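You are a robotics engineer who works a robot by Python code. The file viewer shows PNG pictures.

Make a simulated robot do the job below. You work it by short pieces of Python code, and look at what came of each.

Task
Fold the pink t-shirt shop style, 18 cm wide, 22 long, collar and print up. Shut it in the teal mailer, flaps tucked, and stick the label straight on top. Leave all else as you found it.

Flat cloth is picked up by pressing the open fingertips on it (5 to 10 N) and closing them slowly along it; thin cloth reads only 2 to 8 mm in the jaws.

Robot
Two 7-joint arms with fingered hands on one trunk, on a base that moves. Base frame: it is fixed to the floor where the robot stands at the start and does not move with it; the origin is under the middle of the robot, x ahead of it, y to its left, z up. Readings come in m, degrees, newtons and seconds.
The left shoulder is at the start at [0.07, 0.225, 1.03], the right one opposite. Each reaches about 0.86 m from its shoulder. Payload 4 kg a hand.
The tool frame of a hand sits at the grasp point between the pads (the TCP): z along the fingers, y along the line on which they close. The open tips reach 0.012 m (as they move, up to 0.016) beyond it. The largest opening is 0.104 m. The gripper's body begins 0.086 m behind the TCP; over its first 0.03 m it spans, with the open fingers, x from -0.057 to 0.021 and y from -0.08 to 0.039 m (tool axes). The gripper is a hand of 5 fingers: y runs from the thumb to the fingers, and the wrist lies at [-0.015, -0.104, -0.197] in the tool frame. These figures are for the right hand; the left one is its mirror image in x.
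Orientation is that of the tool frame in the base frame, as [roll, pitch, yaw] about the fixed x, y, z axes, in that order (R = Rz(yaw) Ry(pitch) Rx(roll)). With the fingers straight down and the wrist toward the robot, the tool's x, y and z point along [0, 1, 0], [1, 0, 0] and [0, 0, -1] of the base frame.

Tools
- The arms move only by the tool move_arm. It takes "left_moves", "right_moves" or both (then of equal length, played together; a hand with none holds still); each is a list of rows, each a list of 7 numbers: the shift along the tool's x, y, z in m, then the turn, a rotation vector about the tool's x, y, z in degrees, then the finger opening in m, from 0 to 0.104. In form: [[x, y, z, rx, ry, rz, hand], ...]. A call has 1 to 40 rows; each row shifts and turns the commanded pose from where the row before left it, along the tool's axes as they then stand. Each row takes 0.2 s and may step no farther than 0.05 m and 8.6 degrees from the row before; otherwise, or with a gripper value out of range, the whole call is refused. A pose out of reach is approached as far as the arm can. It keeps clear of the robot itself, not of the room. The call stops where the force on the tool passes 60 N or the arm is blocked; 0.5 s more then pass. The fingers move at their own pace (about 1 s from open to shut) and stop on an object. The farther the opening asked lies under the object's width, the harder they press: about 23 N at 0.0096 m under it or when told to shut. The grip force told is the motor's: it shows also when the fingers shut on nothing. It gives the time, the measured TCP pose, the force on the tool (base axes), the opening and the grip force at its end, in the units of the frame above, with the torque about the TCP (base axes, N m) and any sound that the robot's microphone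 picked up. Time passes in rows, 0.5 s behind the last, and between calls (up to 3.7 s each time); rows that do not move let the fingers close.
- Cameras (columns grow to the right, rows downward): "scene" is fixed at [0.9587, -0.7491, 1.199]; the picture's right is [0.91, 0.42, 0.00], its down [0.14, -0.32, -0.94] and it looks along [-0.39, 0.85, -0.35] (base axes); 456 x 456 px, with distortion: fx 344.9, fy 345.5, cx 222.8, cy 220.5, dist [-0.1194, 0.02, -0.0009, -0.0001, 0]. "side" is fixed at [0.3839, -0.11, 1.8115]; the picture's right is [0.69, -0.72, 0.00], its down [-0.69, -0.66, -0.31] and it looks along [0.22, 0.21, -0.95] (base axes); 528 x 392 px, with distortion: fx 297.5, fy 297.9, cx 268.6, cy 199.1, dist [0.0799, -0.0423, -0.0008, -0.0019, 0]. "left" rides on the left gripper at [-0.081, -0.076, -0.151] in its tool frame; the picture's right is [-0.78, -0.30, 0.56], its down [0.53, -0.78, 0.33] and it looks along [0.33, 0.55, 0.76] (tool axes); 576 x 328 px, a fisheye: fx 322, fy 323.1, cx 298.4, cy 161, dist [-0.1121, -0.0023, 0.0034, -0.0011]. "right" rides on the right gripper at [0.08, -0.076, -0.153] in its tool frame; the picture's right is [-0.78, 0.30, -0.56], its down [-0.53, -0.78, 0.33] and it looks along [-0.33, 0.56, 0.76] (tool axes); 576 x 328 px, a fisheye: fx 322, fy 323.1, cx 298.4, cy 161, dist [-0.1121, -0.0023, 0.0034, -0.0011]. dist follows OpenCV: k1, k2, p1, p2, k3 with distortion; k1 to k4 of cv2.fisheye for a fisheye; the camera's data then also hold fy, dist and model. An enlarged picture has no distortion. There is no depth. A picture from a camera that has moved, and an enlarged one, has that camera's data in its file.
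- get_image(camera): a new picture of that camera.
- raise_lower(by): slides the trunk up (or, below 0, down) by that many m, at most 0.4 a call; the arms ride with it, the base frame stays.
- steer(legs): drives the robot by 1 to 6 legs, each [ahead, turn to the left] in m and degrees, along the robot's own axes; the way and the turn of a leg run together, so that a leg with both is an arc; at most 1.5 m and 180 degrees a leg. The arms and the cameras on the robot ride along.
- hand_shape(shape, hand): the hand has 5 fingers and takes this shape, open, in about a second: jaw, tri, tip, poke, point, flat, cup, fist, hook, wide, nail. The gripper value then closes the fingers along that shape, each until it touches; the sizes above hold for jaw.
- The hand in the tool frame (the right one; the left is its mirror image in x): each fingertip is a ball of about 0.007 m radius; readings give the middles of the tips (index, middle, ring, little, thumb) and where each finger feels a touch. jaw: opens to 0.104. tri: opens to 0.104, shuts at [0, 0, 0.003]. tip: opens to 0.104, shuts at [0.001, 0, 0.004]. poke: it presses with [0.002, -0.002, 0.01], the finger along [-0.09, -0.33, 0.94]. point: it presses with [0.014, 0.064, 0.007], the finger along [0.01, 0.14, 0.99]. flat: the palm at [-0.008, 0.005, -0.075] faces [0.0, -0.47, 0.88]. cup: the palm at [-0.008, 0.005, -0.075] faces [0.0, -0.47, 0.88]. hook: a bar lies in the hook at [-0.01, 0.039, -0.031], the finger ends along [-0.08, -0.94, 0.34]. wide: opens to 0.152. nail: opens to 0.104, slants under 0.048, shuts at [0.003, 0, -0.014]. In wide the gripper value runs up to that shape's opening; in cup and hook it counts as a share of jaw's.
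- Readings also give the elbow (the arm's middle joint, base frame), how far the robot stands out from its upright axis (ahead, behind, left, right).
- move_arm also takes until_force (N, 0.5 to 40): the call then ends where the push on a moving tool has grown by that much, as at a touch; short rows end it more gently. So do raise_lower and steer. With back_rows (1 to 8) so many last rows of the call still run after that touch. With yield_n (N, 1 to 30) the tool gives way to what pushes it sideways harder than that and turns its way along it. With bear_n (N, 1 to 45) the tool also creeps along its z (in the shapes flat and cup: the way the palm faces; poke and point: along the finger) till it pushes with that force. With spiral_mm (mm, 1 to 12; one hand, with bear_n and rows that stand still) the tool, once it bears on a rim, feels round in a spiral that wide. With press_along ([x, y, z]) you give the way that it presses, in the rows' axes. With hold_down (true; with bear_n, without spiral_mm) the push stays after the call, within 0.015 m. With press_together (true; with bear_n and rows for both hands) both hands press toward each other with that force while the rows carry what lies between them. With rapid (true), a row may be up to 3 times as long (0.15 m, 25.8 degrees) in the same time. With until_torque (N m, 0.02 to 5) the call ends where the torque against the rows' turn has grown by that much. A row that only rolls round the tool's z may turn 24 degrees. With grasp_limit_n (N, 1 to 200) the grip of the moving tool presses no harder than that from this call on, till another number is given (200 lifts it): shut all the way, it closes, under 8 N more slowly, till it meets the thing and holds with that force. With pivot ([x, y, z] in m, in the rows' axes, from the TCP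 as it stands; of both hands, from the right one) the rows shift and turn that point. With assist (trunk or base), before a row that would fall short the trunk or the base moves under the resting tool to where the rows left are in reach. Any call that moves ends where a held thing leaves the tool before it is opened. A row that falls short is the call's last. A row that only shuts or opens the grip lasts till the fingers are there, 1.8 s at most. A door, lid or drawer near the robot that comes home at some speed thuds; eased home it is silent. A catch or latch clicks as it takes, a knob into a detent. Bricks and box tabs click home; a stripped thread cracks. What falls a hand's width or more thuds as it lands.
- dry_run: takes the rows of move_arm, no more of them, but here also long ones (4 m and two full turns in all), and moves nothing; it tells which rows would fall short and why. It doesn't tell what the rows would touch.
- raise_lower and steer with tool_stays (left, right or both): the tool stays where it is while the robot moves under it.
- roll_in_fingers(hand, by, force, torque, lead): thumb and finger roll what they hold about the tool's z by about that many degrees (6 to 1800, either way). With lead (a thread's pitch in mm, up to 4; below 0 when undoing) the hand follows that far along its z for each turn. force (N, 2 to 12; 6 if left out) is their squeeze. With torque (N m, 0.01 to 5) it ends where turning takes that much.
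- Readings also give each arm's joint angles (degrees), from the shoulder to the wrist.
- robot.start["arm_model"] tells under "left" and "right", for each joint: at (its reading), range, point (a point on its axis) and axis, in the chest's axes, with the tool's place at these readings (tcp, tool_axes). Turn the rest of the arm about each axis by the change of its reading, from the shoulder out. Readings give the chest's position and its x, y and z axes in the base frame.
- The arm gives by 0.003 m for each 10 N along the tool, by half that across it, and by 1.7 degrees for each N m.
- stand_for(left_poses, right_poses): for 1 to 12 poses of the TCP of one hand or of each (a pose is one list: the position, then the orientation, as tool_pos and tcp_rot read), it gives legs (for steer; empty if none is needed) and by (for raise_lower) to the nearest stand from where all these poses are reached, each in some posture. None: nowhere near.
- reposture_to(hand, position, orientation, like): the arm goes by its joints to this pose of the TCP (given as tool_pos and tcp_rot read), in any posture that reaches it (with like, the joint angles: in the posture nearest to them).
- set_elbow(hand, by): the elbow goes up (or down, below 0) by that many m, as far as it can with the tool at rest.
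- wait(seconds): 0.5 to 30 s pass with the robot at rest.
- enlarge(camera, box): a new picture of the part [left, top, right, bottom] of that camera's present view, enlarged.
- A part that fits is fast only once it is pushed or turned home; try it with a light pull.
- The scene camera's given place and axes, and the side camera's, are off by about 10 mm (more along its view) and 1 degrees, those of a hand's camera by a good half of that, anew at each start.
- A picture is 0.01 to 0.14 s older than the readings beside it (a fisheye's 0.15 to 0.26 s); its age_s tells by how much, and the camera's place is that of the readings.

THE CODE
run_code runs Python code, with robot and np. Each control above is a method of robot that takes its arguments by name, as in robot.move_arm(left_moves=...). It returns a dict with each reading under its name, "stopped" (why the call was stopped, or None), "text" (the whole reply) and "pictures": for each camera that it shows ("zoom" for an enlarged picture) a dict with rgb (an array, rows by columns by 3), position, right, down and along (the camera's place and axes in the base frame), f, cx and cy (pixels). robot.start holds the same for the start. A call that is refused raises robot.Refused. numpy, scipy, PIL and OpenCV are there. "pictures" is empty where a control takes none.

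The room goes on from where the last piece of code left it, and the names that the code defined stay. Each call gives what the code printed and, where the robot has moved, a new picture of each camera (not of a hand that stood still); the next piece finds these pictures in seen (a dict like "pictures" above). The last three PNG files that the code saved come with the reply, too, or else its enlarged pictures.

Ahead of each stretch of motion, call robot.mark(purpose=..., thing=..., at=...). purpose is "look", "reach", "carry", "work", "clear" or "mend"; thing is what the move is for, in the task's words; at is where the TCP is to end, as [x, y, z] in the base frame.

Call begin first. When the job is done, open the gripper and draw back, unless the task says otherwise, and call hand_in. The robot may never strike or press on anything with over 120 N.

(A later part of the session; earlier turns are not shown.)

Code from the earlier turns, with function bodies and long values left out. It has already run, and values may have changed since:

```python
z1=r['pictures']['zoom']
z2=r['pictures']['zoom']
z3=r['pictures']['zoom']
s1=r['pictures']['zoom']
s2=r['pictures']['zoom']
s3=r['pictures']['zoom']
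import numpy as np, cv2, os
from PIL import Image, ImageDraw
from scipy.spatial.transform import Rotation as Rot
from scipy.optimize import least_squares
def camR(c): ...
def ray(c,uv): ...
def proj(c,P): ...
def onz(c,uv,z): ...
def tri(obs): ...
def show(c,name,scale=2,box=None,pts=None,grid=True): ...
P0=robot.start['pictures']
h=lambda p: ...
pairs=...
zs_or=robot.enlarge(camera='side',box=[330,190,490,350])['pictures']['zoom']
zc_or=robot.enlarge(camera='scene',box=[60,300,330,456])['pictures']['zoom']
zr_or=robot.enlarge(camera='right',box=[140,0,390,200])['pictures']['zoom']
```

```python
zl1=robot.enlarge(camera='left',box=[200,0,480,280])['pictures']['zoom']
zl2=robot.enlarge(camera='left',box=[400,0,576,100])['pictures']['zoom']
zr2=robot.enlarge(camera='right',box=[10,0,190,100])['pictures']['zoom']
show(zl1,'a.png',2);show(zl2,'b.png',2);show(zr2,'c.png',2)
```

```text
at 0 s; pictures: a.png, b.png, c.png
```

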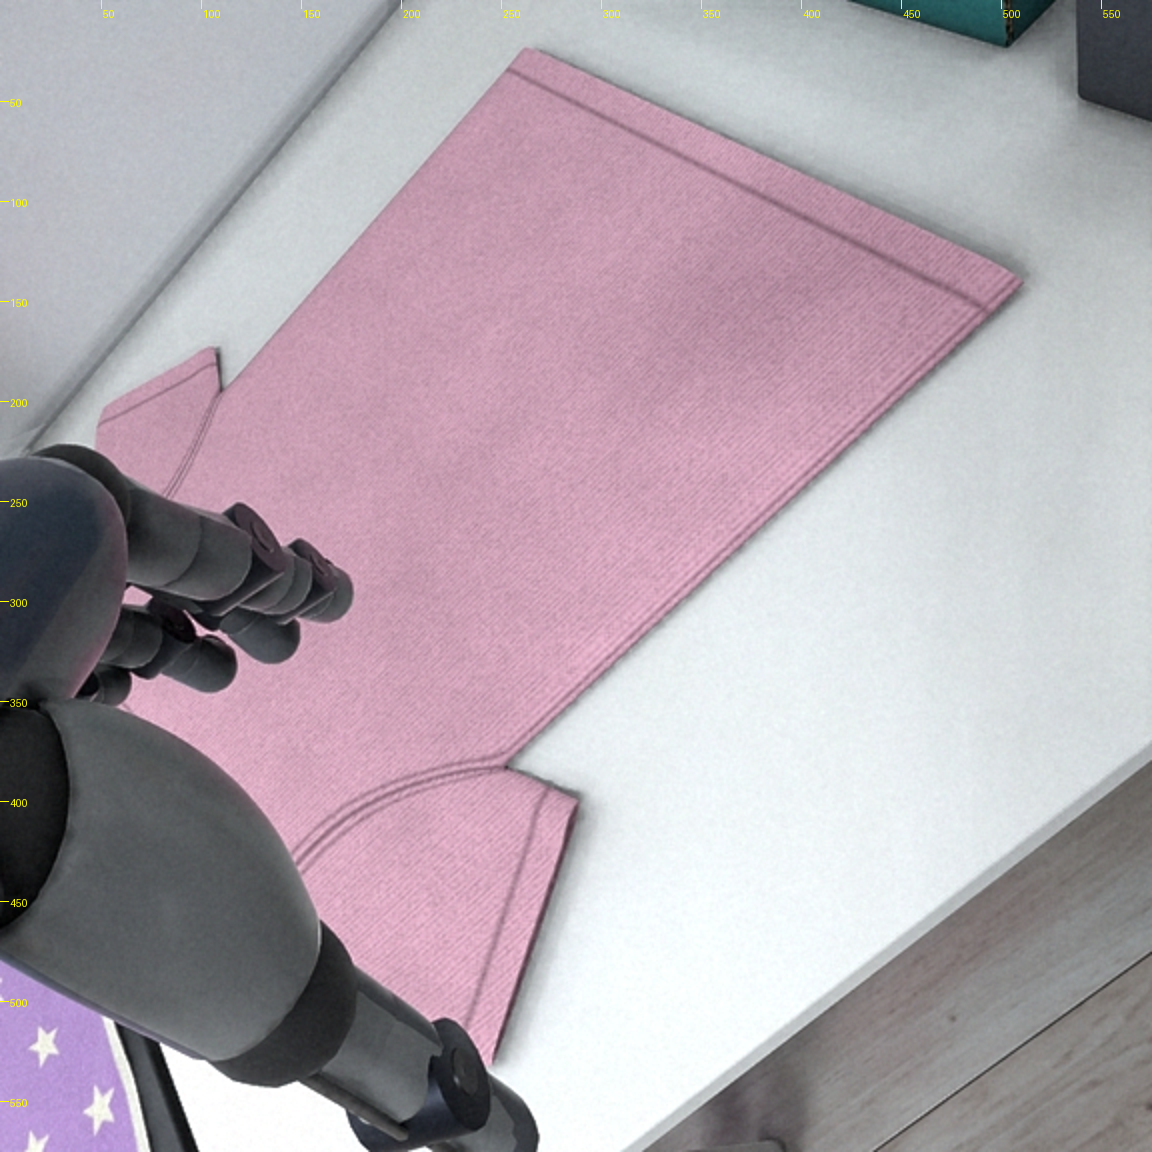

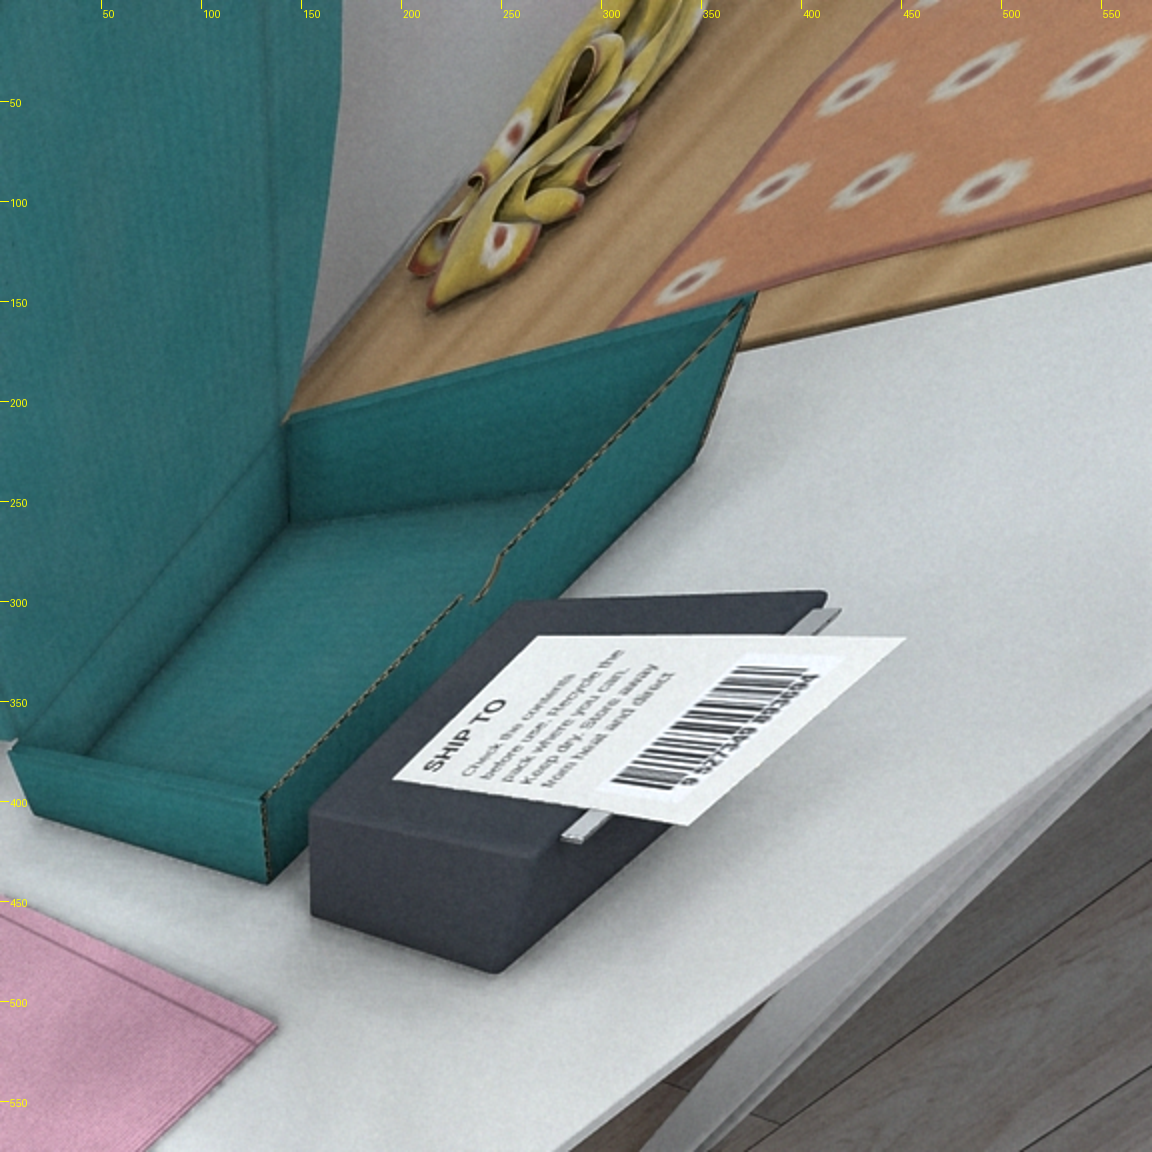

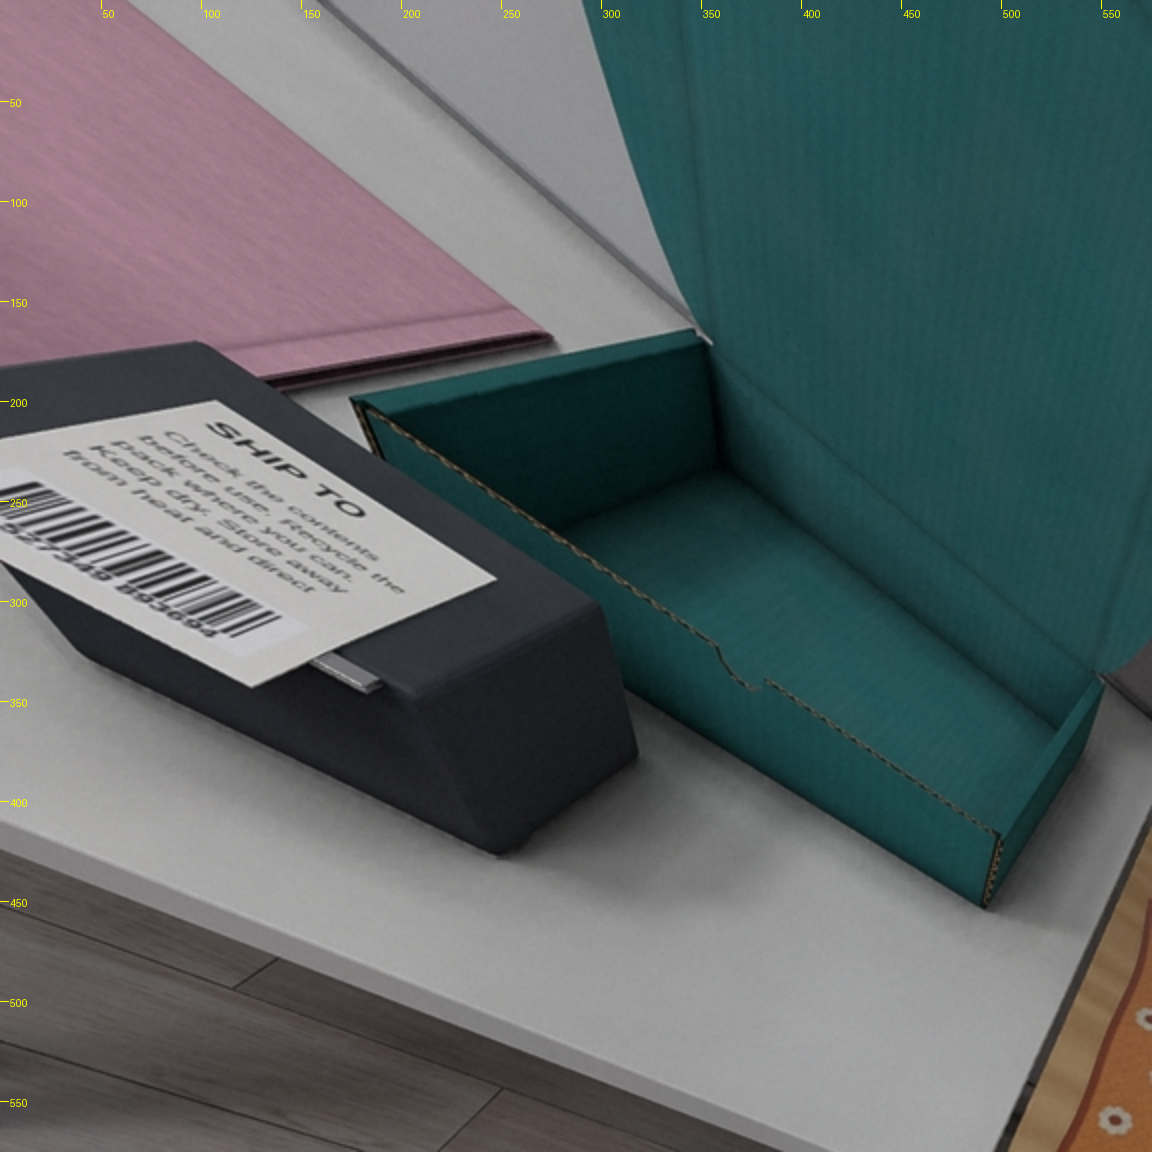

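```python
def tag(c,name,T=None):
    c['cam']=name
    if T is not None: c['T']=T
    return c
def toolT(r,hand):
    T=np.eye(4); T[:3,:3]=Rot.from_euler('xyz',r[hand+'_tcp_rot'],degrees=True).as_matrix(); T[:3,3]=r[hand+'_tool_pos']; return T
for c in (z1,z2,z3,zs_or,P0['side']): tag(c,'side')
for c in (s1,s2,s3,zc_or,P0['scene']): tag(c,'scene')
for c in (zl1,zl2,P0['left']): tag(c,'left')
for c in (zr_or,zr2,P0['right']): tag(c,'right')
OBS={}
def ob(name,c,p,s=2): OBS.setdefault(name,[]).append((c,((p[0]+.5)/s-.5,(p[1]+.5)/s-.5)))
fl={0:(zs_or,{'A':[(431,117),(502,152),(576,183),(648,223),(720,271),(797,310)],'B':[(443,201),(515,238),(589,271),(660,316),(732,362)],'C':[(372,249),(447,285),(523,324),(599,361),(671,412),(747,457)],'D':[(373,330),(447,369),(522,409),(598,453),(673,506)],'E':[(300,387),(377,417),(450,460),(525,501),(599,549),(674,601)],'F':[(299,471),(377,507),(452,555),(530,599),(605,652)]}),
1:(zc_or,{'A':[(789,491),(792,562),(804,648),(804,751),(790,878)],'B':[(694,519),(688,595),(688,685),(667,793)],'C':[(601,470),(593,540),(577,622),(560,721),(518,838)],'D':[(508,487),(487,556),(461,641),(426,743),(366,867)],'E':[(424,443),(409,507),(374,579),(338,665),(283,769),(210,893)],'F':[(333,457),(304,524),(256,601),(204,694),(128,804)]}),
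2:(zr_or,{'A':[(562,218),(662,283),(756,339),(840,398),(919,460),(992,508)],'B':[(604,332),(704,395),(796,446),(878,506),(954,562)],'C':[(520,384),(635,445),(739,505),(832,557),(916,618)],'D':[(547,501),(661,560),(765,616),(859,668)],'E':[(451,582),(581,629),(695,688)],'F':[(477,718),(612,764),(729,822),(835,867),(929,919)]}),
3:(zl2,{'A':[(690,282),(775,187),(857,89)],'B':[(873,181),(975,71)],'C':[(986,187),(1096,67)]})}
for _,(c,d) in fl.items():
    for k,l in d.items():
        for i,p in enumerate(l): ob('f%s%d'%(k,i),c,p)
for n,p in zip(['TL','TR','BR','BL'],[(228,122),(322,175),(237,313),(142,255)]): ob('lab'+n,z3,p,1)
for n,p in zip(['TL','TR','BR','BL'],[(263,148),(241,193),(59,179),(90,135)]): ob('lab'+n,s2,p,1)
for n,p in zip(['TL','TR','BR','BL'],[(393,779),(537,636),(907,638),(689,825)]): ob('lab'+n,zl2,p)
for n,p in zip(['TL','TR','BR'],[(216,401),(497,579),(252,686)]): ob('lab'+n,zr2,p)
for n,l in {'bFRb':[(z2,(524,755)),(s1,(131,781)),(zl2,(695,461)),(zr2,(986,908)),(zr_or,(192,167)),(zs_or,(205,143)),(zc_or,(644,341))],
'bFLb':[(z2,(208,577)),(zl2,(267,884)),(zl1,(1008,46))],'bFL':[(z2,(210,549)),(s1,(190,488)),(zl2,(262,797)),(zr2,(351,398))],
'bBR':[(z2,(690,467)),(s1,(650,740)),(zl2,(283,417)),(zr2,(1104,682))],'bFR':[(z2,(538,737)),(s1,(134,686)),(zr2,(1002,836)),(zl2,(755,293))],'bBL':[(z2,(376,302)),(zl2,(9,752)),(zr2,(692,329))],
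'hemN':[(z1,(655,674)),(zl1,(1022,283)),(zl2,(277,1026))],'hemF':[(z1,(878,344)),(zl1,(526,47)),(zr2,(553,338))],
'apN':[(z1,(371,511)),(s1,(134,402)),(zl1,(505,767))],'slL':[(z1,(361,555)),(s1,(98,403)),(zl1,(578,797))],'slU':[(z1,(219,555)),(s1,(56,371)),(zl1,(493,1062))],
'apF':[(z1,(609,199)),(s1,(504,427)),(zl1,(221,392))],'sfL':[(z1,(651,176)),(s1,(548,435)),(zl1,(214,347))],
'c1':[(z1,(269,294)),(s1,(270,353))],'c2':[(z1,(348,198)),(s1,(372,360))],
'lidR':[(z2,(813,280)),(s1,(730,236))],'lidL':[(z2,(436,95)),(s1,(624,151))],'flapR':[(z2,(869,336)),(s1,(751,318))],'flapL':[(z2,(366,88)),(s1,(606,170))]}.items():
    for c,p in l: ob(n,c,p)
CAMS=['side','scene','left','right']
COR={k:np.zeros(6) for k in CAMS}
def cc(c,cor=None):
    # corrected camera; correction is in the camera's own axes
    x=(cor or COR)[c['cam']]; R=camR(c); d=dict(c)
    d['position']=np.array(c['position'])+R.T@x[:3]
    R2=Rot.from_rotvec(x[3:]).as_matrix().T@R
    d['right'],d['down'],d['along']=R2
    return d
def bundle(extra=None):
    names=[n for n in OBS if len(OBS[n])>=2 or n in KNOWN]
    X0=np.array([KNOWN[n][0] if n in KNOWN else tri([(cc(c),p) for c,p in OBS[n]])[0] for n in names])
    pre=[]
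    for i,n in enumerate(names):
        for c,p in OBS[n]:
            d=ray(c,p)[0]@camR(c).T
            pre.append((i,CAMS.index(c['cam']),np.array(c['position']),camR(c),d,c['f']))
    I=np.array([p[0] for p in pre]);C=np.array([p[1] for p in pre]);PO=np.array([p[2] for p in pre]);RR=np.array([p[3] for p in pre]);D=np.array([p[4] for p in pre]);F=np.array([min(p[5],900) for p in pre])
    fi=[i for i,n in enumerate(names) if n[0]=='f' and n[1] in 'ABCDEF']
    si=[i for i,n in enumerate(names) if n in('hemN','hemF','apN','slL','slU','apF','sfL','c1','c2')]
    bi=[i for i,n in enumerate(names) if n in('bFRb','bFLb')]
    def res(x):
        cor=x[:24].reshape(4,6);zt=x[24];zf=x[25];X=x[26:].reshape(-1,3)
        q=np.einsum('nij,nj->ni',RR,X[I]-PO)-cor[C,:3]
        q=Rot.from_rotvec(cor[C,3:]).inv().apply(q); q/=np.linalg.norm(q,axis=1,keepdims=True)
        r=[((q-D)*F[:,None]/0.7).ravel()]
        for k in range(4):
            s=1 if k<2 else .55
            r.append(cor[k,:3]/(np.array([.006,.006,.012])*s)); r.append(cor[k,3:]/(np.radians(.65)*s))
        r.append((X[fi,2]-zf)/.001); r.append((X[si,2]-zt-.004)/.002); r.append((X[bi,2]-zt)/.001); r.append([(zf-zt-.001)/.003])
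        if 'zt' in KNOWNZ: r.append([(zt-KNOWNZ['zt'])/.0007])
        for n,(P,s) in KNOWN.items(): r.append((X[names.index(n)]-P)/s)
        return np.concatenate(r)
    x0=np.r_[np.concatenate([COR[k] for k in CAMS]),.76,.76,X0.ravel()]
    s=least_squares(res,x0,loss='soft_l1',f_scale=2,x_scale=.001)
    for i,k in enumerate(CAMS): COR[k]=s.x[6*i:6*i+6]; print(k,COR[k][:3],np.degrees(COR[k][3:]))
    print('zt',s.x[24:26],'rms',np.sqrt(np.mean(s.fun**2)))
    return dict(zip(names,s.x[26:].reshape(-1,3)))
KNOWN={};KNOWNZ={}
PT=bundle()
for k,v in PT.items():
    if not(k[0]=='f' and k[1] in 'ABCDEF'): print(k,v)
```

```text
side [-0.0017  0.0004  0.0009] [-0.3385 -0.2577  0.4246]
scene [ 0.0045 -0.0082  0.0042] [ 0.0265 -0.0285  0.2926]
left [-0.0008 -0.0003 -0.0028] [-0.3165 -0.4704  0.4548]
right [-0.0002  0.0024  0.0154] [-0.3266  0.3855 -0.1969]
zt [0.7632 0.762 ] rms 0.34722615783935484
labTL [0.623  0.1319 0.8378]
labTR [0.6388 0.0576 0.838 ]
labBR [0.5278 0.0339 0.8373]
labBL [0.5117 0.1083 0.8378]
bFRb [ 0.7455 -0.1203  0.7641]
bFLb [0.6882 0.1549 0.7636]
bFL [0.688  0.1542 0.8232]
bBR [ 0.9935 -0.0677  0.8235]
bFR [ 0.7452 -0.1198  0.8228]
bBL [0.9365 0.2053 0.8221]
hemN [0.5907 0.2144 0.7649]
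hemF [0.9124 0.2809 0.7666]
apN [0.5344 0.4686 0.7665]
slL [0.5054 0.446  0.7678]
slU [0.4308 0.5214 0.7684]
apF [0.8621 0.5364 0.7664]
sfL [0.9011 0.5286 0.7672]
c1 [0.6092 0.6739 0.7665]
c2 [0.7135 0.6954 0.7665]
lidR [ 0.9907 -0.0567  1.0707]
lidL [0.938  0.1977 1.0678]
flapR [ 1.0015 -0.1034  1.0469]
flapL [0.9271 0.2434 1.0478]
at 0 s; pictures: none, as the robot has not moved
```

```python
S=robot.start
def tips(r,hand):
    T=toolT(r,hand); return np.array(r[hand+'_fingertips'])@T[:3,:3].T+T[:3,3]
print(proj(cc(zr_or),tips(S,'right'))*2, proj(zr_or,tips(S,'right'))*2)
print(proj(cc(zl1),tips(S,'left'))*2, proj(zl1,tips(S,'left'))*2)
TH=np.radians(11.7)
U=np.array([np.cos(TH),np.sin(TH),0]);V=np.array([-np.sin(TH),np.cos(TH),0]);Z=np.array([0,0,1.])
def W(u,v,z): return u*U+v*V+z*Z
def uv(P): P=np.array(P); return np.stack([P@U,P@V,P@Z],-1)
for k,v in PT.items():
    if not(k[0]=='f' and k[1] in 'ABCDEF'): print(k,uv(v))
def ortho(c,z,ur,vr,name,ppm=1500,step=.05,marks=None):
    # picture up = +u, picture right = -v
    us=np.arange(ur[1],ur[0],-1/ppm); vs=np.arange(vr[1],vr[0],-1/ppm)
    vv,uu=np.meshgrid(vs,us); P=uu[...,None]*U+vv[...,None]*V+z*Z
    k=cc(c); p=proj(k,P.reshape(-1,3)).reshape(*uu.shape,2).astype(np.float32)
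    im=cv2.remap(c['rgb'],p[...,0],p[...,1],cv2.INTER_CUBIC)
    im=Image.fromarray(im); d=ImageDraw.Draw(im,'RGBA')
    for u in np.arange(np.ceil(ur[0]/step)*step,ur[1],step):
        y=(ur[1]-u)*ppm; d.line([0,y,im.width,y],fill=(255,255,0,70)); d.text((2,y),'%.2f'%u,fill=(255,0,0))
    for v in np.arange(np.ceil(vr[0]/step)*step,vr[1],step):
        x=(vr[1]-v)*ppm; d.line([x,0,x,im.height],fill=(255,255,0,70)); d.text((x+2,2),'%.2f'%v,fill=(255,0,0))
    for m in (marks or []):
        x=(vr[1]-m[1])*ppm;y=(ur[1]-m[0])*ppm; d.ellipse([x-4,y-4,x+4,y+4],outline=(0,0,255))
    im.save(name); return im
ortho(z1,.767,(.45,1.15),(-.05,.65),'a.png')
ortho(P0['side'],.763,(-.3,1.25),(-.7,1.1),'b.png',ppm=600,step=.1)
```

```text
[[ 809.1473  788.9553]
 [ 880.2915  841.9652]
 [ 963.2687  886.6904]
 [1100.6153  903.8601]
 [ 596.0393 1530.9109]] [[ 811.6393  814.1635]
 [ 878.306   862.7837]
 [ 956.1652  904.0508]
 [1083.535   920.1848]
 [ 619.5789 1492.2296]]
[[ 329.1313  627.6526]
 [ 275.7422  660.6315]
 [ 208.6911  694.6108]
 [ 107.9566  709.7368]
 [ 495.9919 1183.6346]] [[ 317.5128  630.5557]
 [ 263.2651  663.5709]
 [ 195.0011  697.4764]
 [  92.1827  711.9646]
 [ 481.4574 1197.9905]]
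labTL [0.6368 0.0028 0.8378]
labTR [ 0.6372 -0.0732  0.838 ]
labBR [ 0.5237 -0.0738  0.8373]
labBL [0.523  0.0023 0.8378]
bFRb [ 0.7056 -0.269   0.7641]
bFLb [0.7053 0.0121 0.7636]
bFL [0.7049 0.0115 0.8232]
bBR [ 0.9591 -0.2677  0.8235]
bFR [ 0.7054 -0.2685  0.8228]
bBL [0.9587 0.0112 0.8221]
hemN [0.6219 0.0902 0.7649]
hemF [0.9504 0.09   0.7666]
apN [0.6183 0.3505 0.7665]
slL [0.5854 0.3342 0.7678]
slU [0.5276 0.4232 0.7684]
apF [0.9529 0.3504 0.7664]
sfL [0.9896 0.3349 0.7672]
c1 [0.7332 0.5364 0.7665]
c2 [0.8397 0.5362 0.7665]
lidR [ 0.9586 -0.2564  1.0707]
lidL [0.9586 0.0033 1.0678]
flapR [ 0.9597 -0.3044  1.0469]
flapL [0.9572 0.0503 1.0478]
at 0 s; pictures: a.png, b.png
```

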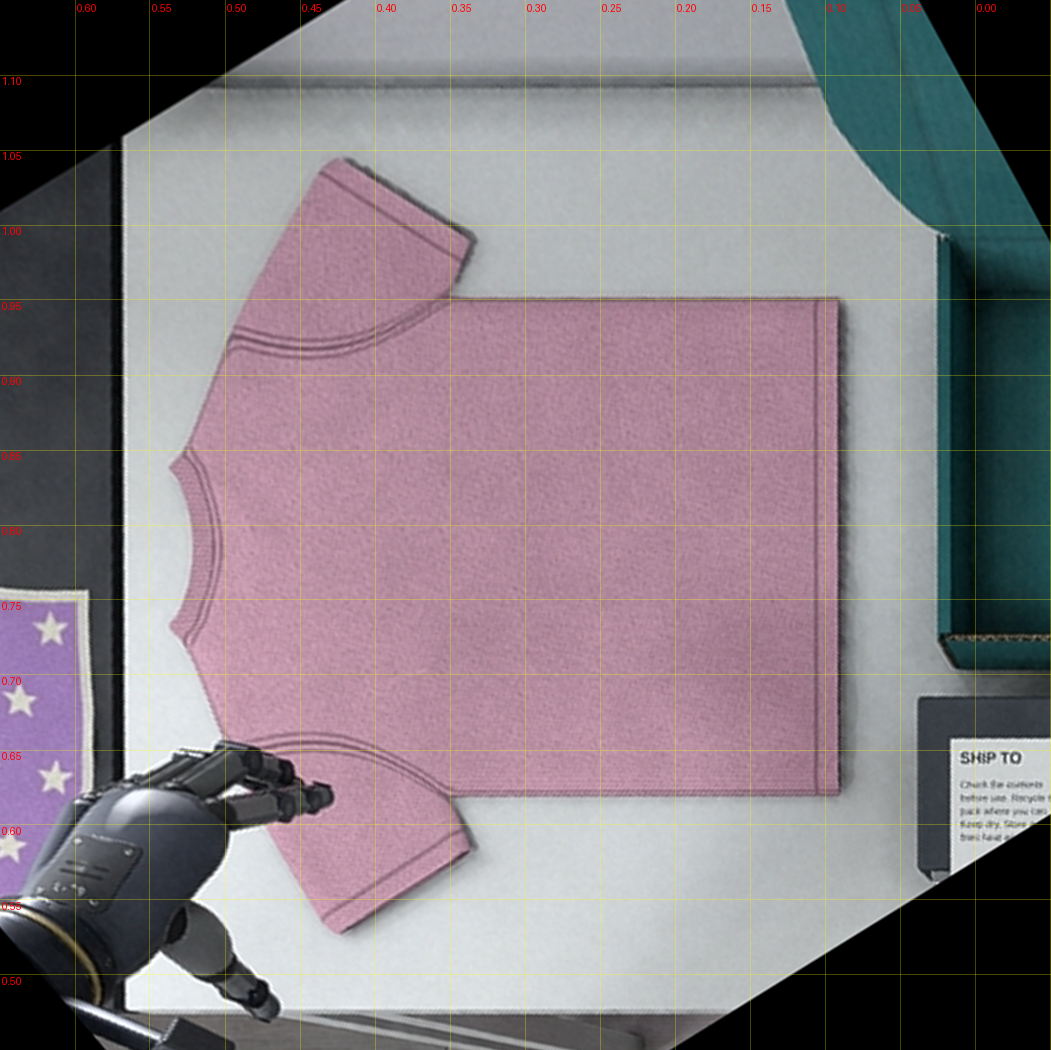

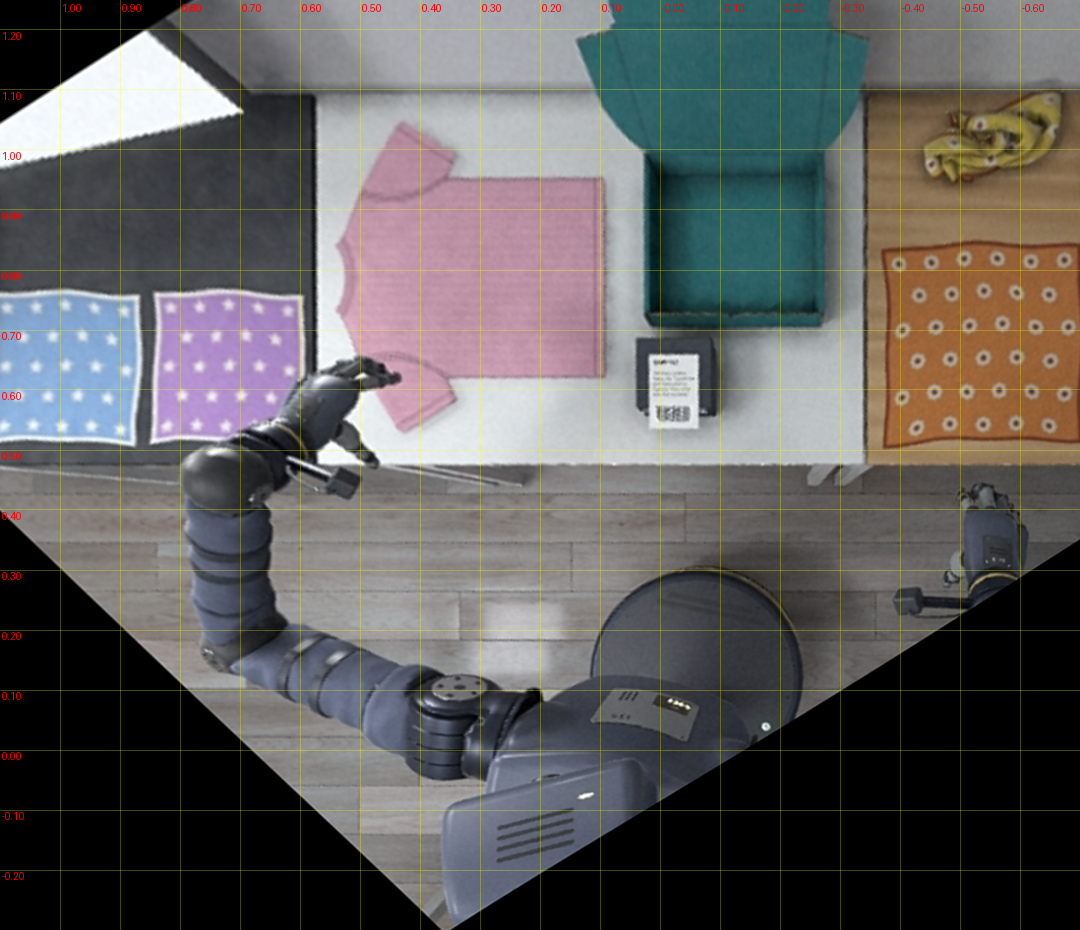

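```python
# fingertips as anchors
tR=tips(S,'right');tL=tips(S,'left')
KNOWN['rI']=(tR[0],.0015);KNOWN['rM']=(tR[1],.0015);KNOWN['rR']=(tR[2],.0015)
KNOWN['lI']=(tL[0],.0015);KNOWN['lM']=(tL[1],.0015);KNOWN['lR']=(tL[2],.0015)
for n,p in zip(['rI','rM','rR'],[(817,768),(886,822),(966,860)]): ob(n,zr_or,p)
for n,p in zip(['lI','lM','lR'],[(325,594),(271,635),(208,664)]): ob(n,zl1,p)
PT=bundle()
for k,v in PT.items():
    if not(k[0]=='f' and k[1] in 'ABCDEF'): print(k,uv(v))
AM=S['arm_model']
def fk(hand,q,full=False):
    m=AM[hand];R=np.eye(3);t=np.zeros(3);pts=[];axs=[]
    for i in range(7):
        a=np.array(m['axis'][i]);a=a/np.linalg.norm(a);p=np.array(m['point'][i])
        pts.append(R@p+t);axs.append(R@a)
        Ri=Rot.from_rotvec(a*np.radians(q[i]-m['at'][i])).as_matrix()
        t=t+R@(p-Ri@p);R=R@Ri
    P=R@np.array(m['tcp'])+t;Rt=R@np.array(m['tool_axes']).T
    return (P,Rt,np.array(pts),np.array(axs)) if full else (P,Rt)
def ik(hand,P,R,q0,it=60,center=.15):
    q=np.array(q0,float);rg=np.array(AM[hand]['range']);mid=rg.mean(1);hw=(rg[:,1]-rg[:,0])/2
    for k in range(it):
        p,r,pts,axs=fk(hand,q,True)
        e=np.r_[P-p,.25*Rot.from_matrix(R@r.T).as_rotvec()]
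        J=np.r_[np.cross(axs,p-pts).T,.25*axs.T]
        Ji=J.T@np.linalg.inv(J@J.T+1e-4*np.eye(6))
        g=-center*((q-mid)/hw)**5*(k<it-10)
        dq=Ji@e+(np.eye(7)-Ji@J)@g
        dq*=min(1,.25/np.abs(dq).max()) if np.abs(dq).max()>0 else 1
        q=np.clip(q+np.degrees(dq),rg[:,0]+2,rg[:,1]-2)
    p,r=fk(hand,q)
    return q,np.linalg.norm(P-p),np.degrees(Rot.from_matrix(R@r.T).magnitude())
R0=np.array([[0,1,0],[1,0,0],[0,0,-1.]]).T
def Rz(a): return Rot.from_euler('z',a,degrees=True).as_matrix()
def ori(yaw=0,pitch=0,roll=0):
    # yaw: from the table's u axis; pitch>0: fingers lean toward the hand's front (tool y); roll about the hand's front
    return Rz(np.degrees(TH)+yaw)@R0@Rot.from_euler('x',-pitch,degrees=True).as_matrix()@Rot.from_euler('y',roll,degrees=True).as_matrix()
def chest(stand):
    u,v,hd,z=stand; return W(u,v,z),Rz(np.degrees(TH)+hd)
def sim(hand,stand,poses,q0,verbose=True):
    c,Rc=chest(stand);q=q0
    for p,R in poses:
        q,e,a=ik(hand,Rc.T@(W(*p)-c),Rc.T@R,q)
        el=uv(Rc@fk(hand,q,True)[2][3]+c)
        if verbose: print(hand[0],np.round(p,2),np.round(q).astype(int),'err %.3f %.1f'%(e,a),'elb',np.round(el,2))
    return q
print(ori(0,30)[:,2],U)
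for st in [(.28,.25,0,1.13),(.30,.12,15,1.13)]:
    print(st)
    qL=sim('left',st,[((.56,.41,.77),ori()),((.70,.41,.9),ori(0,-15)),((.84,.41,.78),ori(0,-30)),((1.01,.41,.77),ori()),((.74,.41,.79),ori(0,30)),((.73,.12,.78),ori(-45)),((.73,.11,.77),ori(-90)),((.73,.31,.97),ori(-90)),((.73,.52,.79),ori(-90))],S['left_joint angles'])
    qR=sim('right',st,[((.63,.12,.77),ori()),((.70,.12,.83),ori(0,-15)),((.76,.12,.78),ori(0,-30)),((.94,.12,.77),ori()),((.81,.12,.79),ori(0,30)),((.85,.12,.78),ori(45)),((.85,.11,.77),ori(90)),((.85,.31,.97),ori(90)),((.85,.52,.79),ori(90))],S['right_joint angles'])
```

```text
side [-0.0036  0.0019 -0.0025] [-0.3978 -0.3321  0.2951]
scene [ 0.0042 -0.0058  0.0017] [ 0.0216 -0.171   0.2676]
left [ 0.      0.0058 -0.0036] [-0.4194 -0.4766  0.3463]
right [-0.0009  0.0066  0.0151] [-0.2958  0.3322 -0.3329]
zt [0.7588 0.7578] rms 0.3554235985277838
labTL [0.6339 0.005  0.834 ]
labTR [ 0.6345 -0.0715  0.8342]
labBR [ 0.5202 -0.0724  0.8335]
labBL [0.5194 0.0041 0.834 ]
bFRb [ 0.7038 -0.2684  0.7598]
bFLb [0.7028 0.0145 0.7593]
bFL [0.7024 0.0139 0.8193]
bBR [ 0.9589 -0.2664  0.8195]
bFR [ 0.7036 -0.2678  0.8189]
bBL [0.9578 0.0142 0.818 ]
hemN [0.6186 0.0929 0.7606]
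hemF [0.9492 0.0935 0.7621]
apN [0.6143 0.3548 0.7621]
slL [0.5812 0.3384 0.7635]
slU [0.5229 0.4278 0.764 ]
apF [0.951  0.3556 0.7619]
sfL [0.988  0.34   0.7627]
c1 [0.7295 0.5422 0.7621]
c2 [0.8366 0.5423 0.7621]
lidR [ 0.9585 -0.255   1.0683]
lidL [0.9578 0.0063 1.0653]
flapR [ 0.9597 -0.3033  1.0444]
flapL [0.9563 0.0536 1.0452]
rI [ 0.4082 -0.437   0.9802]
rM [ 0.405  -0.4537  0.9796]
rR [ 0.4027 -0.4702  0.9832]
lI [0.5638 0.3213 0.9631]
lM [0.5685 0.3381 0.9619]
lR [0.5725 0.3539 0.9662]
[ 0.4896  0.1014 -0.866 ] [0.9792 0.2028 0.    ]
(0.28, 0.25, 0, 1.13)
l [0.56 0.41 0.77] [-22  34 -33 142 -13 -88  45] err 0.066 9.8 elb [0.26 0.65 0.86]
l [0.7  0.41 0.9 ] [ 76  52 -77 131  63 -92  76] err 0.000 0.0 elb [0.56 0.72 1.08]
l [0.84 0.41 0.78] [ 72  33 -85  80  71 -78  48] err 0.000 0.0 elb [0.63 0.64 1.04]
l [1.01 0.41 0.77] [ 67  22 -75  57  45 -54  43] err 0.000 0.0 elb [0.64 0.58 1.01]
l [0.74 0.41 0.79] [ 23  50 -68 131 -27 -74  83] err 0.000 0.0 elb [0.44 0.72 0.93]
l [0.73 0.12 0.78] [ 54   9 -79 100  32 -70  41] err 0.000 0.0 elb [0.62 0.51 0.94]
l [0.73 0.11 0.77] [ 59   9 -79  85  72 -57 -21] err 0.000 0.0 elb [0.64 0.5  0.97]
l [0.73 0.31 0.97] [ 76  41 -66 110 100 -73 -24] err 0.000 0.0 elb [0.61 0.68 1.08]
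l [0.73 0.52 0.79] [ 46  64 -59  99 106 -67 -68] err 0.000 0.0 elb [0.47 0.77 1.03]
r [0.63 0.12 0.77] [  73   43 -116  141 -162   89  -71] err 0.008 2.2 elb [ 0.59 -0.19  1.05]
r [0.7  0.12 0.83] [  85   45 -102  127 -124   78  -93] err 0.000 0.0 elb [ 0.6 -0.2  1.1]
r [0.76 0.12 0.78] [  80   37 -100   99 -107   73 -114] err 0.000 0.0 elb [ 0.62 -0.16  1.08]
r [0.94 0.12 0.77] [  80   28 -104   79 -133   52 -108] err 0.000 0.0 elb [ 0.64 -0.11  1.08]
r [0.81 0.12 0.79] [ 101   16 -145  120 -162   83  -32] err 0.017 12.8 elb [ 0.67 -0.05  1.17]
r [0.85 0.12 0.78] [ 104   32 -140   95 -103   12 -149] err 0.000 0.0 elb [ 0.63 -0.14  1.18]
r [0.85 0.11 0.77] [  59   27  -58   62  -88   74 -170] err 0.052 78.0 elb [ 0.61 -0.11  0.98]
r [0.85 0.31 0.97] [  79    9  -62   66  -89   79 -170] err 0.032 47.1 elb [ 0.67 -0.01  1.08]
r [0.85 0.52 0.79] [  70  -17  -69   20  -89   54 -170] err 0.072 74.9 elb [0.64 0.14 1.03]
(0.3, 0.12, 15, 1.13)
l [0.56 0.41 0.77] [-22  44 -11 142  18 -73  28] err 0.025 3.4 elb [0.18 0.55 0.9 ]
l [0.7  0.41 0.9 ] [ 69  52 -67 121  65 -87  50] err 0.000 0.0 elb [0.44 0.65 1.06]
l [0.84 0.41 0.78] [ 72  24 -80  66  71 -79  27] err 0.000 0.0 elb [0.56 0.54 1.04]
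l [1.01 0.41 0.77] [ 69   8 -71  35  57 -46  14] err 0.000 0.0 elb [0.6  0.46 1.02]
l [0.74 0.41 0.79] [ 24  56 -61 124 -17 -47  76] err 0.000 0.0 elb [0.33 0.63 0.95]
l [0.73 0.12 0.78] [ 55  15 -81 106  40 -64  29] err 0.000 0.0 elb [0.55 0.49 0.95]
l [0.73 0.11 0.77] [ 59  11 -80  89  80 -61 -36] err 0.000 0.0 elb [0.57 0.47 0.97]
l [0.73 0.31 0.97] [ 78  38 -67 100 109 -80 -44] err 0.000 0.0 elb [0.52 0.61 1.08]
l [0.73 0.52 0.79] [ 58  50 -64  75 108 -83 -88] err 0.000 0.0 elb [0.44 0.64 1.02]
r [0.63 0.12 0.77] [  89   12 -132  138 -142   97  -27] err 0.000 0.0 elb [ 0.75 -0.05  1.11]
r [0.7  0.12 0.83] [  92   36 -110  131 -122   84  -65] err 0.000 0.0 elb [ 0.74 -0.18  1.13]
r [0.76 0.12 0.78] [  80   38 -101  108 -110   76  -91] err 0.000 0.0 elb [ 0.73 -0.19  1.08]
r [0.94 0.12 0.77] [  81   34 -106   91 -138   64  -89] err 0.000 0.0 elb [ 0.74 -0.17  1.08]
r [0.81 0.12 0.79] [  95   12 -145  122 -161   99  -29] err 0.000 0.1 elb [ 0.75 -0.05  1.14]
r [0.85 0.12 0.78] [  80   48 -105  108 -133   42 -130] err 0.000 0.0 elb [ 0.71 -0.25  1.08]
r [0.85 0.11 0.77] [  58   44  -70   88  -89   56 -170] err 0.035 52.1 elb [ 0.69 -0.23  1.  ]
r [0.85 0.31 0.97] [  83   17  -71   76  -89   69 -170] err 0.020 29.0 elb [ 0.75 -0.07  1.1 ]
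r [0.85 0.52 0.79] [  72  -21  -72   10  -87   48 -170] err 0.054 66.8 elb [0.67 0.13 1.04]
at 0 s; pictures: none, as the robot has not moved
```

```python
a=robot.enlarge(camera='left',box=[315,175,395,255])['pictures']['zoom']
b=robot.enlarge(camera='scene',box=[225,205,275,245])['pictures']['zoom']
c=robot.enlarge(camera='side',box=[160,75,215,120])['pictures']['zoom']
show(a,'a.png',1.6);show(b,'b.png',2);show(c,'c.png',2)
```

```text
at 0 s; pictures: a.png, b.png, c.png
```

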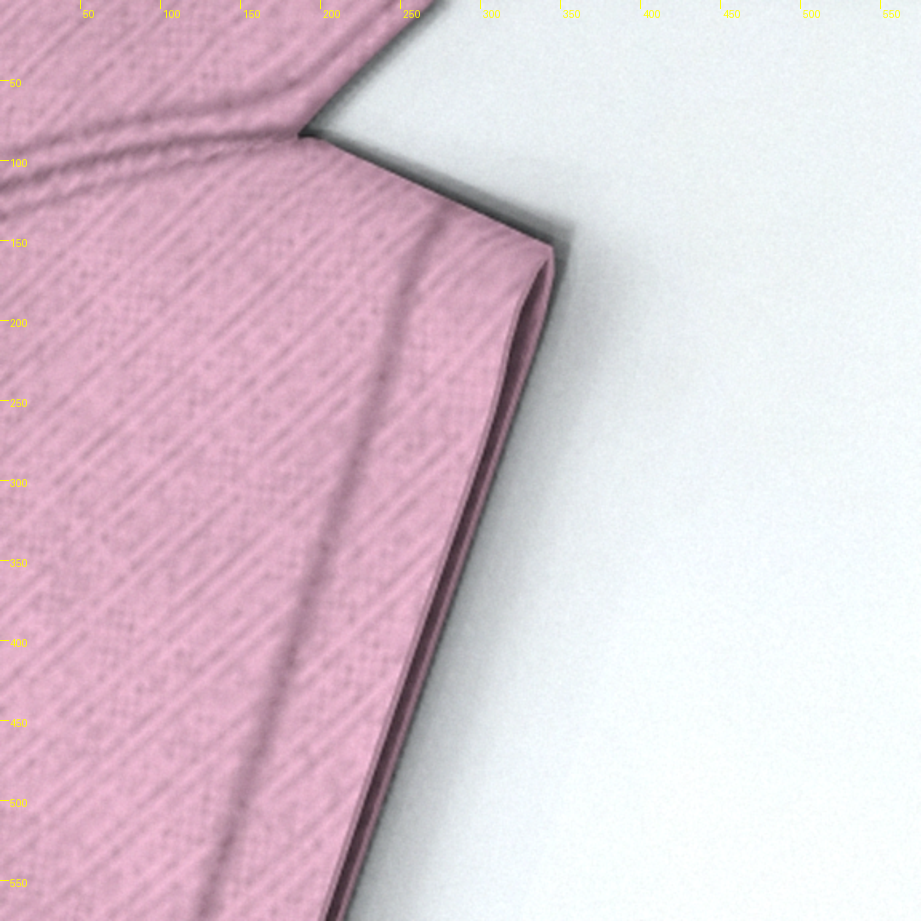

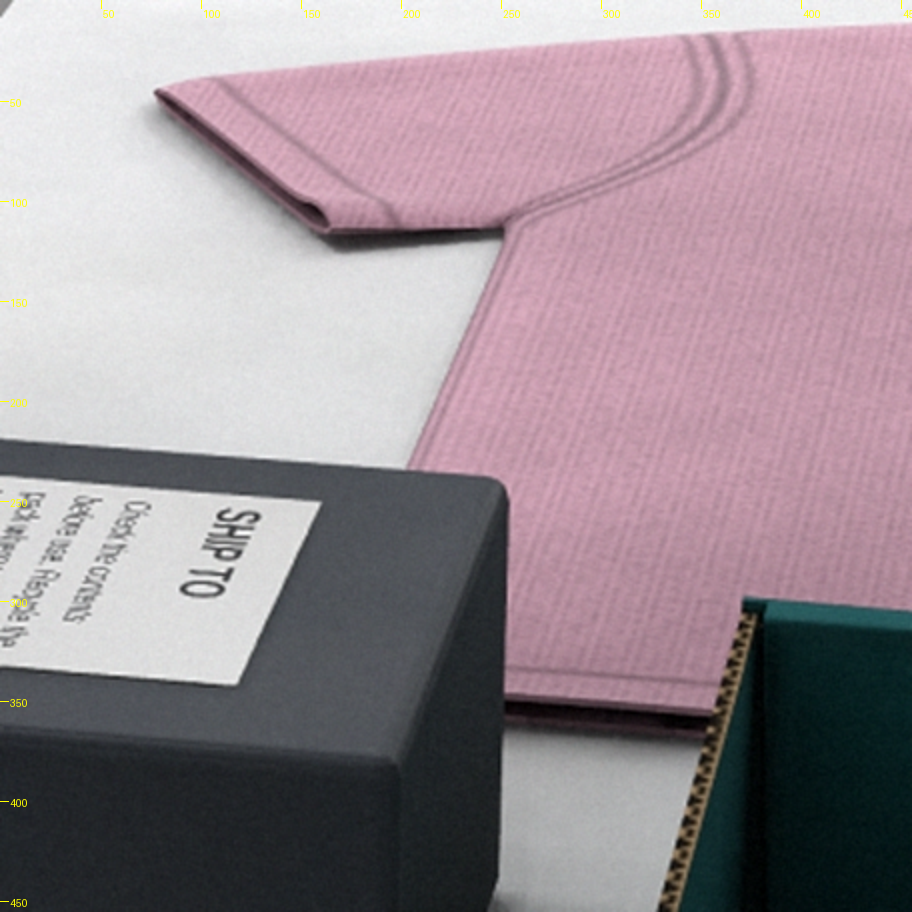

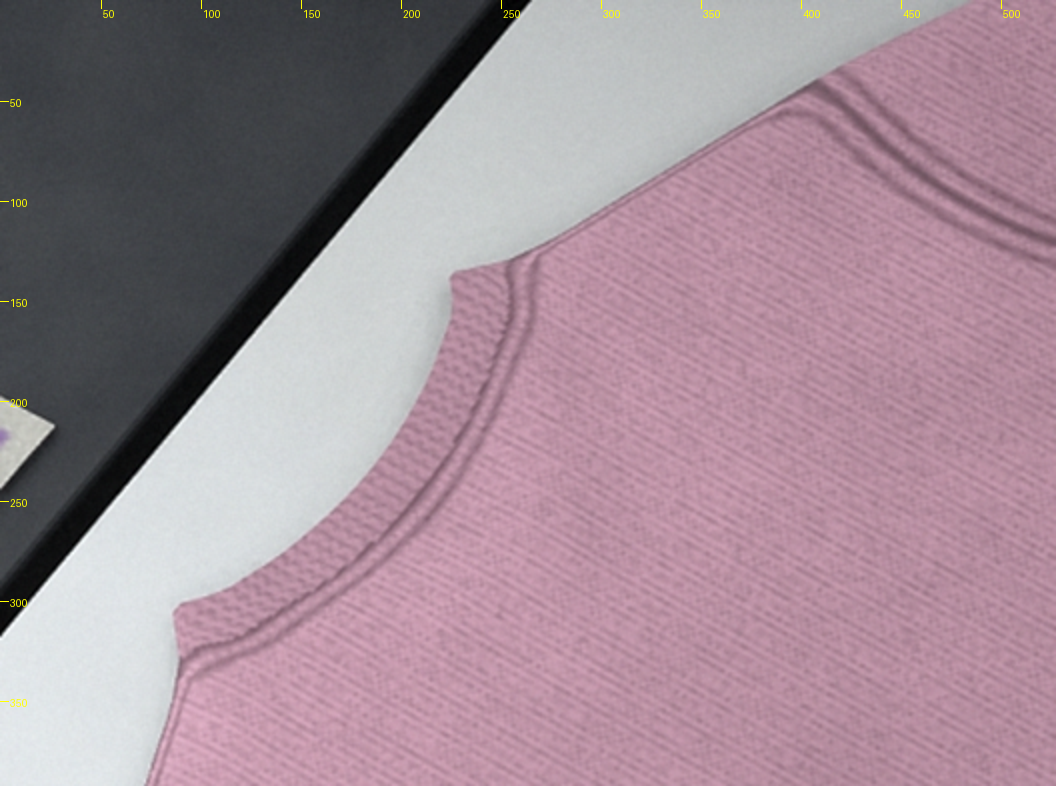

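```python
qL0=S['left_joint angles'];qR0=[77,83,-44,126,84,-90,40]
print(fk('right',qR0), fk('right',S['right_joint angles']))
for (su,sv) in [(.30,.17)]:
    st=(su,sv,5,1.2);print(st)
    qL=sim('left',st,[((.55,.41,.85),ori()),((.55,.41,.77),ori()),((.70,.41,.88),ori(0,-15)),((.83,.41,.78),ori(0,-35)),((1.01,.41,.77),ori()),((.87,.41,.88),ori(0,15)),((.74,.41,.79),ori(0,35))],qL0)
    qR=sim('right',st,[((.63,.12,.85),ori()),((.63,.12,.77),ori()),((.70,.12,.83),ori(0,-15)),((.76,.12,.78),ori(0,-35)),((.94,.12,.77),ori()),((.87,.12,.83),ori(0,15)),((.81,.12,.79),ori(0,35))],qR0)
    st=(su,sv,5,1.12);print(st)
    qL=sim('left',st,[((.85,.2,.85),ori(-45)),((.85,.11,.77),ori(-90)),((.85,.31,.93),ori(-90,0)),((.85,.51,.79),ori(-90,20)),((.85,.51,.79),ori(-90)),((.85,.3,1.05),ori(-90))],qL)
    qR=sim('right',st,[((.73,.11,.85),ori(45)),((.73,.11,.77),ori(90)),((.73,.31,.93),ori(90,0)),((.73,.51,.79),ori(90,-20)),((.73,.51,.79),ori(90)),((.73,.3,1.05),ori(90))],qR)
    st=(su,sv,-32,1.12);print(st)
    qL=sim('left',st,[((.875,0,1.05),ori(-90)),((.875,-.03,.97),ori(-90)),((.875,-.21,.79),ori(-90,-20))],qL)
    qR=sim('right',st,[((.755,0,1.05),ori(90)),((.755,-.03,.97),ori(90)),((.755,-.21,.79),ori(90,20))],qR)
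```

```text
(array([ 0.428 , -0.3473, -0.0479]), array([[-0.0146,  0.9999, -0.005 ],
       [ 0.9999,  0.0146, -0.0003],
       [-0.0002, -0.005 , -1.    ]])) (array([ 0.4299, -0.3514, -0.0462]), array([[-0.0007,  1.    ,  0.0007],
       [ 1.    ,  0.0007, -0.0001],
       [-0.0001,  0.0007, -1.    ]]))
(0.3, 0.17, 5, 1.2)
l [0.55 0.41 0.85] [-42  30  -3 142   5 -74  25] err 0.104 14.2 elb [0.16 0.55 0.97]
l [0.55 0.41 0.77] [-40  37 -14 141  -4 -60  37] err 0.000 0.0 elb [0.18 0.58 0.98]
l [0.7  0.41 0.88] [ 37  53 -50 128  45 -89  54] err 0.000 0.0 elb [0.46 0.67 1.04]
l [0.83 0.41 0.78] [ 58  31 -72  71  63 -81  32] err 0.000 0.0 elb [0.59 0.57 1.05]
l [1.01 0.41 0.77] [ 58  19 -66  47  43 -44  29] err 0.000 0.0 elb [0.62 0.51 1.04]
l [0.87 0.41 0.88] [ 44  48 -61 110  18 -61  59] err 0.000 0.0 elb [0.5  0.65 1.04]
l [0.74 0.41 0.79] [  2  52 -53 118 -47 -49  93] err 0.000 0.0 elb [0.35 0.65 0.98]
r [0.63 0.12 0.85] [  42   33  -88  140    7 -111   94] err 0.000 0.0 elb [ 0.6  -0.19  0.99]
r [0.63 0.12 0.77] [ 17  33 -74 129 -12 -96  80] err 0.000 0.0 elb [ 0.49 -0.2   0.93]
r [0.7  0.12 0.83] [ 51  35 -79 123  35 -95  86] err 0.000 0.0 elb [ 0.62 -0.2   1.03]
r [0.76 0.12 0.78] [ 61  30 -85  93  62 -80  69] err 0.000 0.0 elb [ 0.66 -0.17  1.06]
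r [0.94 0.12 0.77] [ 56  24 -78  77  26 -63  68] err 0.000 0.0 elb [ 0.66 -0.14  1.03]
r [0.87 0.12 0.83] [ 44  32 -72 106   1 -77  77] err 0.000 0.0 elb [ 0.61 -0.19  1.  ]
r [0.81 0.12 0.79] [ 16  28 -64 108 -45 -70  84] err 0.000 0.0 elb [ 0.49 -0.18  0.92]
(0.3, 0.17, 5, 1.12)
l [0.85 0.2  0.85] [ 67  25 -73  96  59 -63  19] err 0.000 0.0 elb [0.62 0.55 1.01]
l [0.85 0.11 0.77] [ 63   5 -72  62  86 -63 -48] err 0.000 0.0 elb [0.65 0.43 0.98]
l [0.85 0.31 0.93] [ 76  33 -65  80 104 -80 -51] err 0.000 0.0 elb [0.62 0.59 1.06]
l [0.85 0.51 0.79] [  56   38  -45   42  113  -95 -100] err 0.000 0.0 elb [0.56 0.61 0.98]
l [0.85 0.51 0.79] [ 60  43 -57  60 103 -85 -86] err 0.000 0.0 elb [0.56 0.63 1.  ]
l [0.85 0.3  1.05] [ 90  30 -66  76 111 -88 -45] err 0.000 0.0 elb [0.63 0.57 1.13]
r [0.73 0.11 0.85] [ 54  50 -65 132  48 -71  37] err 0.000 0.0 elb [ 0.6  -0.27  0.99]
r [0.73 0.11 0.77] [ 51  49 -70 112  81 -57 -31] err 0.000 0.0 elb [ 0.59 -0.27  0.98]
r [0.73 0.31 0.93] [ 77  16 -74 101  82 -67  -3] err 0.000 0.0 elb [ 0.71 -0.09  1.05]
r [0.73 0.51 0.79] [ 73 -21 -87  35  77 -69 -18] err 0.150 12.5 elb [0.66 0.11 1.03]
r [0.73 0.51 0.79] [ 67 -20 -83  53  74 -53 -17] err 0.000 0.0 elb [0.66 0.11 1.  ]
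r [0.73 0.3  1.05] [ 92  16 -70  98  97 -73  -2] err 0.000 0.0 elb [ 0.72 -0.09  1.14]
(0.3, 0.17, -32, 1.12)
l [0.88 0.   1.05] [ 91  45 -69  89  99 -76 -13] err 0.000 0.0 elb [0.8  0.38 1.13]
l [ 0.88 -0.03  0.97] [ 82  42 -69  89  91 -69 -13] err 0.000 0.0 elb [0.81 0.36 1.09]
l [ 0.88 -0.21  0.79] [ 79 -16 -75   5  82 -67 -40] err 0.015 0.8 elb [0.68 0.07 1.06]
r [0.76 0.   1.05] [ 92   5 -70  70 116 -89 -52] err 0.000 0.0 elb [ 0.51 -0.24  1.14]
r [ 0.76 -0.03  0.97] [ 84  10 -72  73 111 -85 -58] err 0.000 0.0 elb [ 0.5  -0.26  1.09]
r [ 0.76 -0.21  0.79] [  72    2  -53    7  102 -104 -118] err 0.001 0.3 elb [ 0.51 -0.22  1.03]
at 0 s; pictures: none, as the robot has not moved
```

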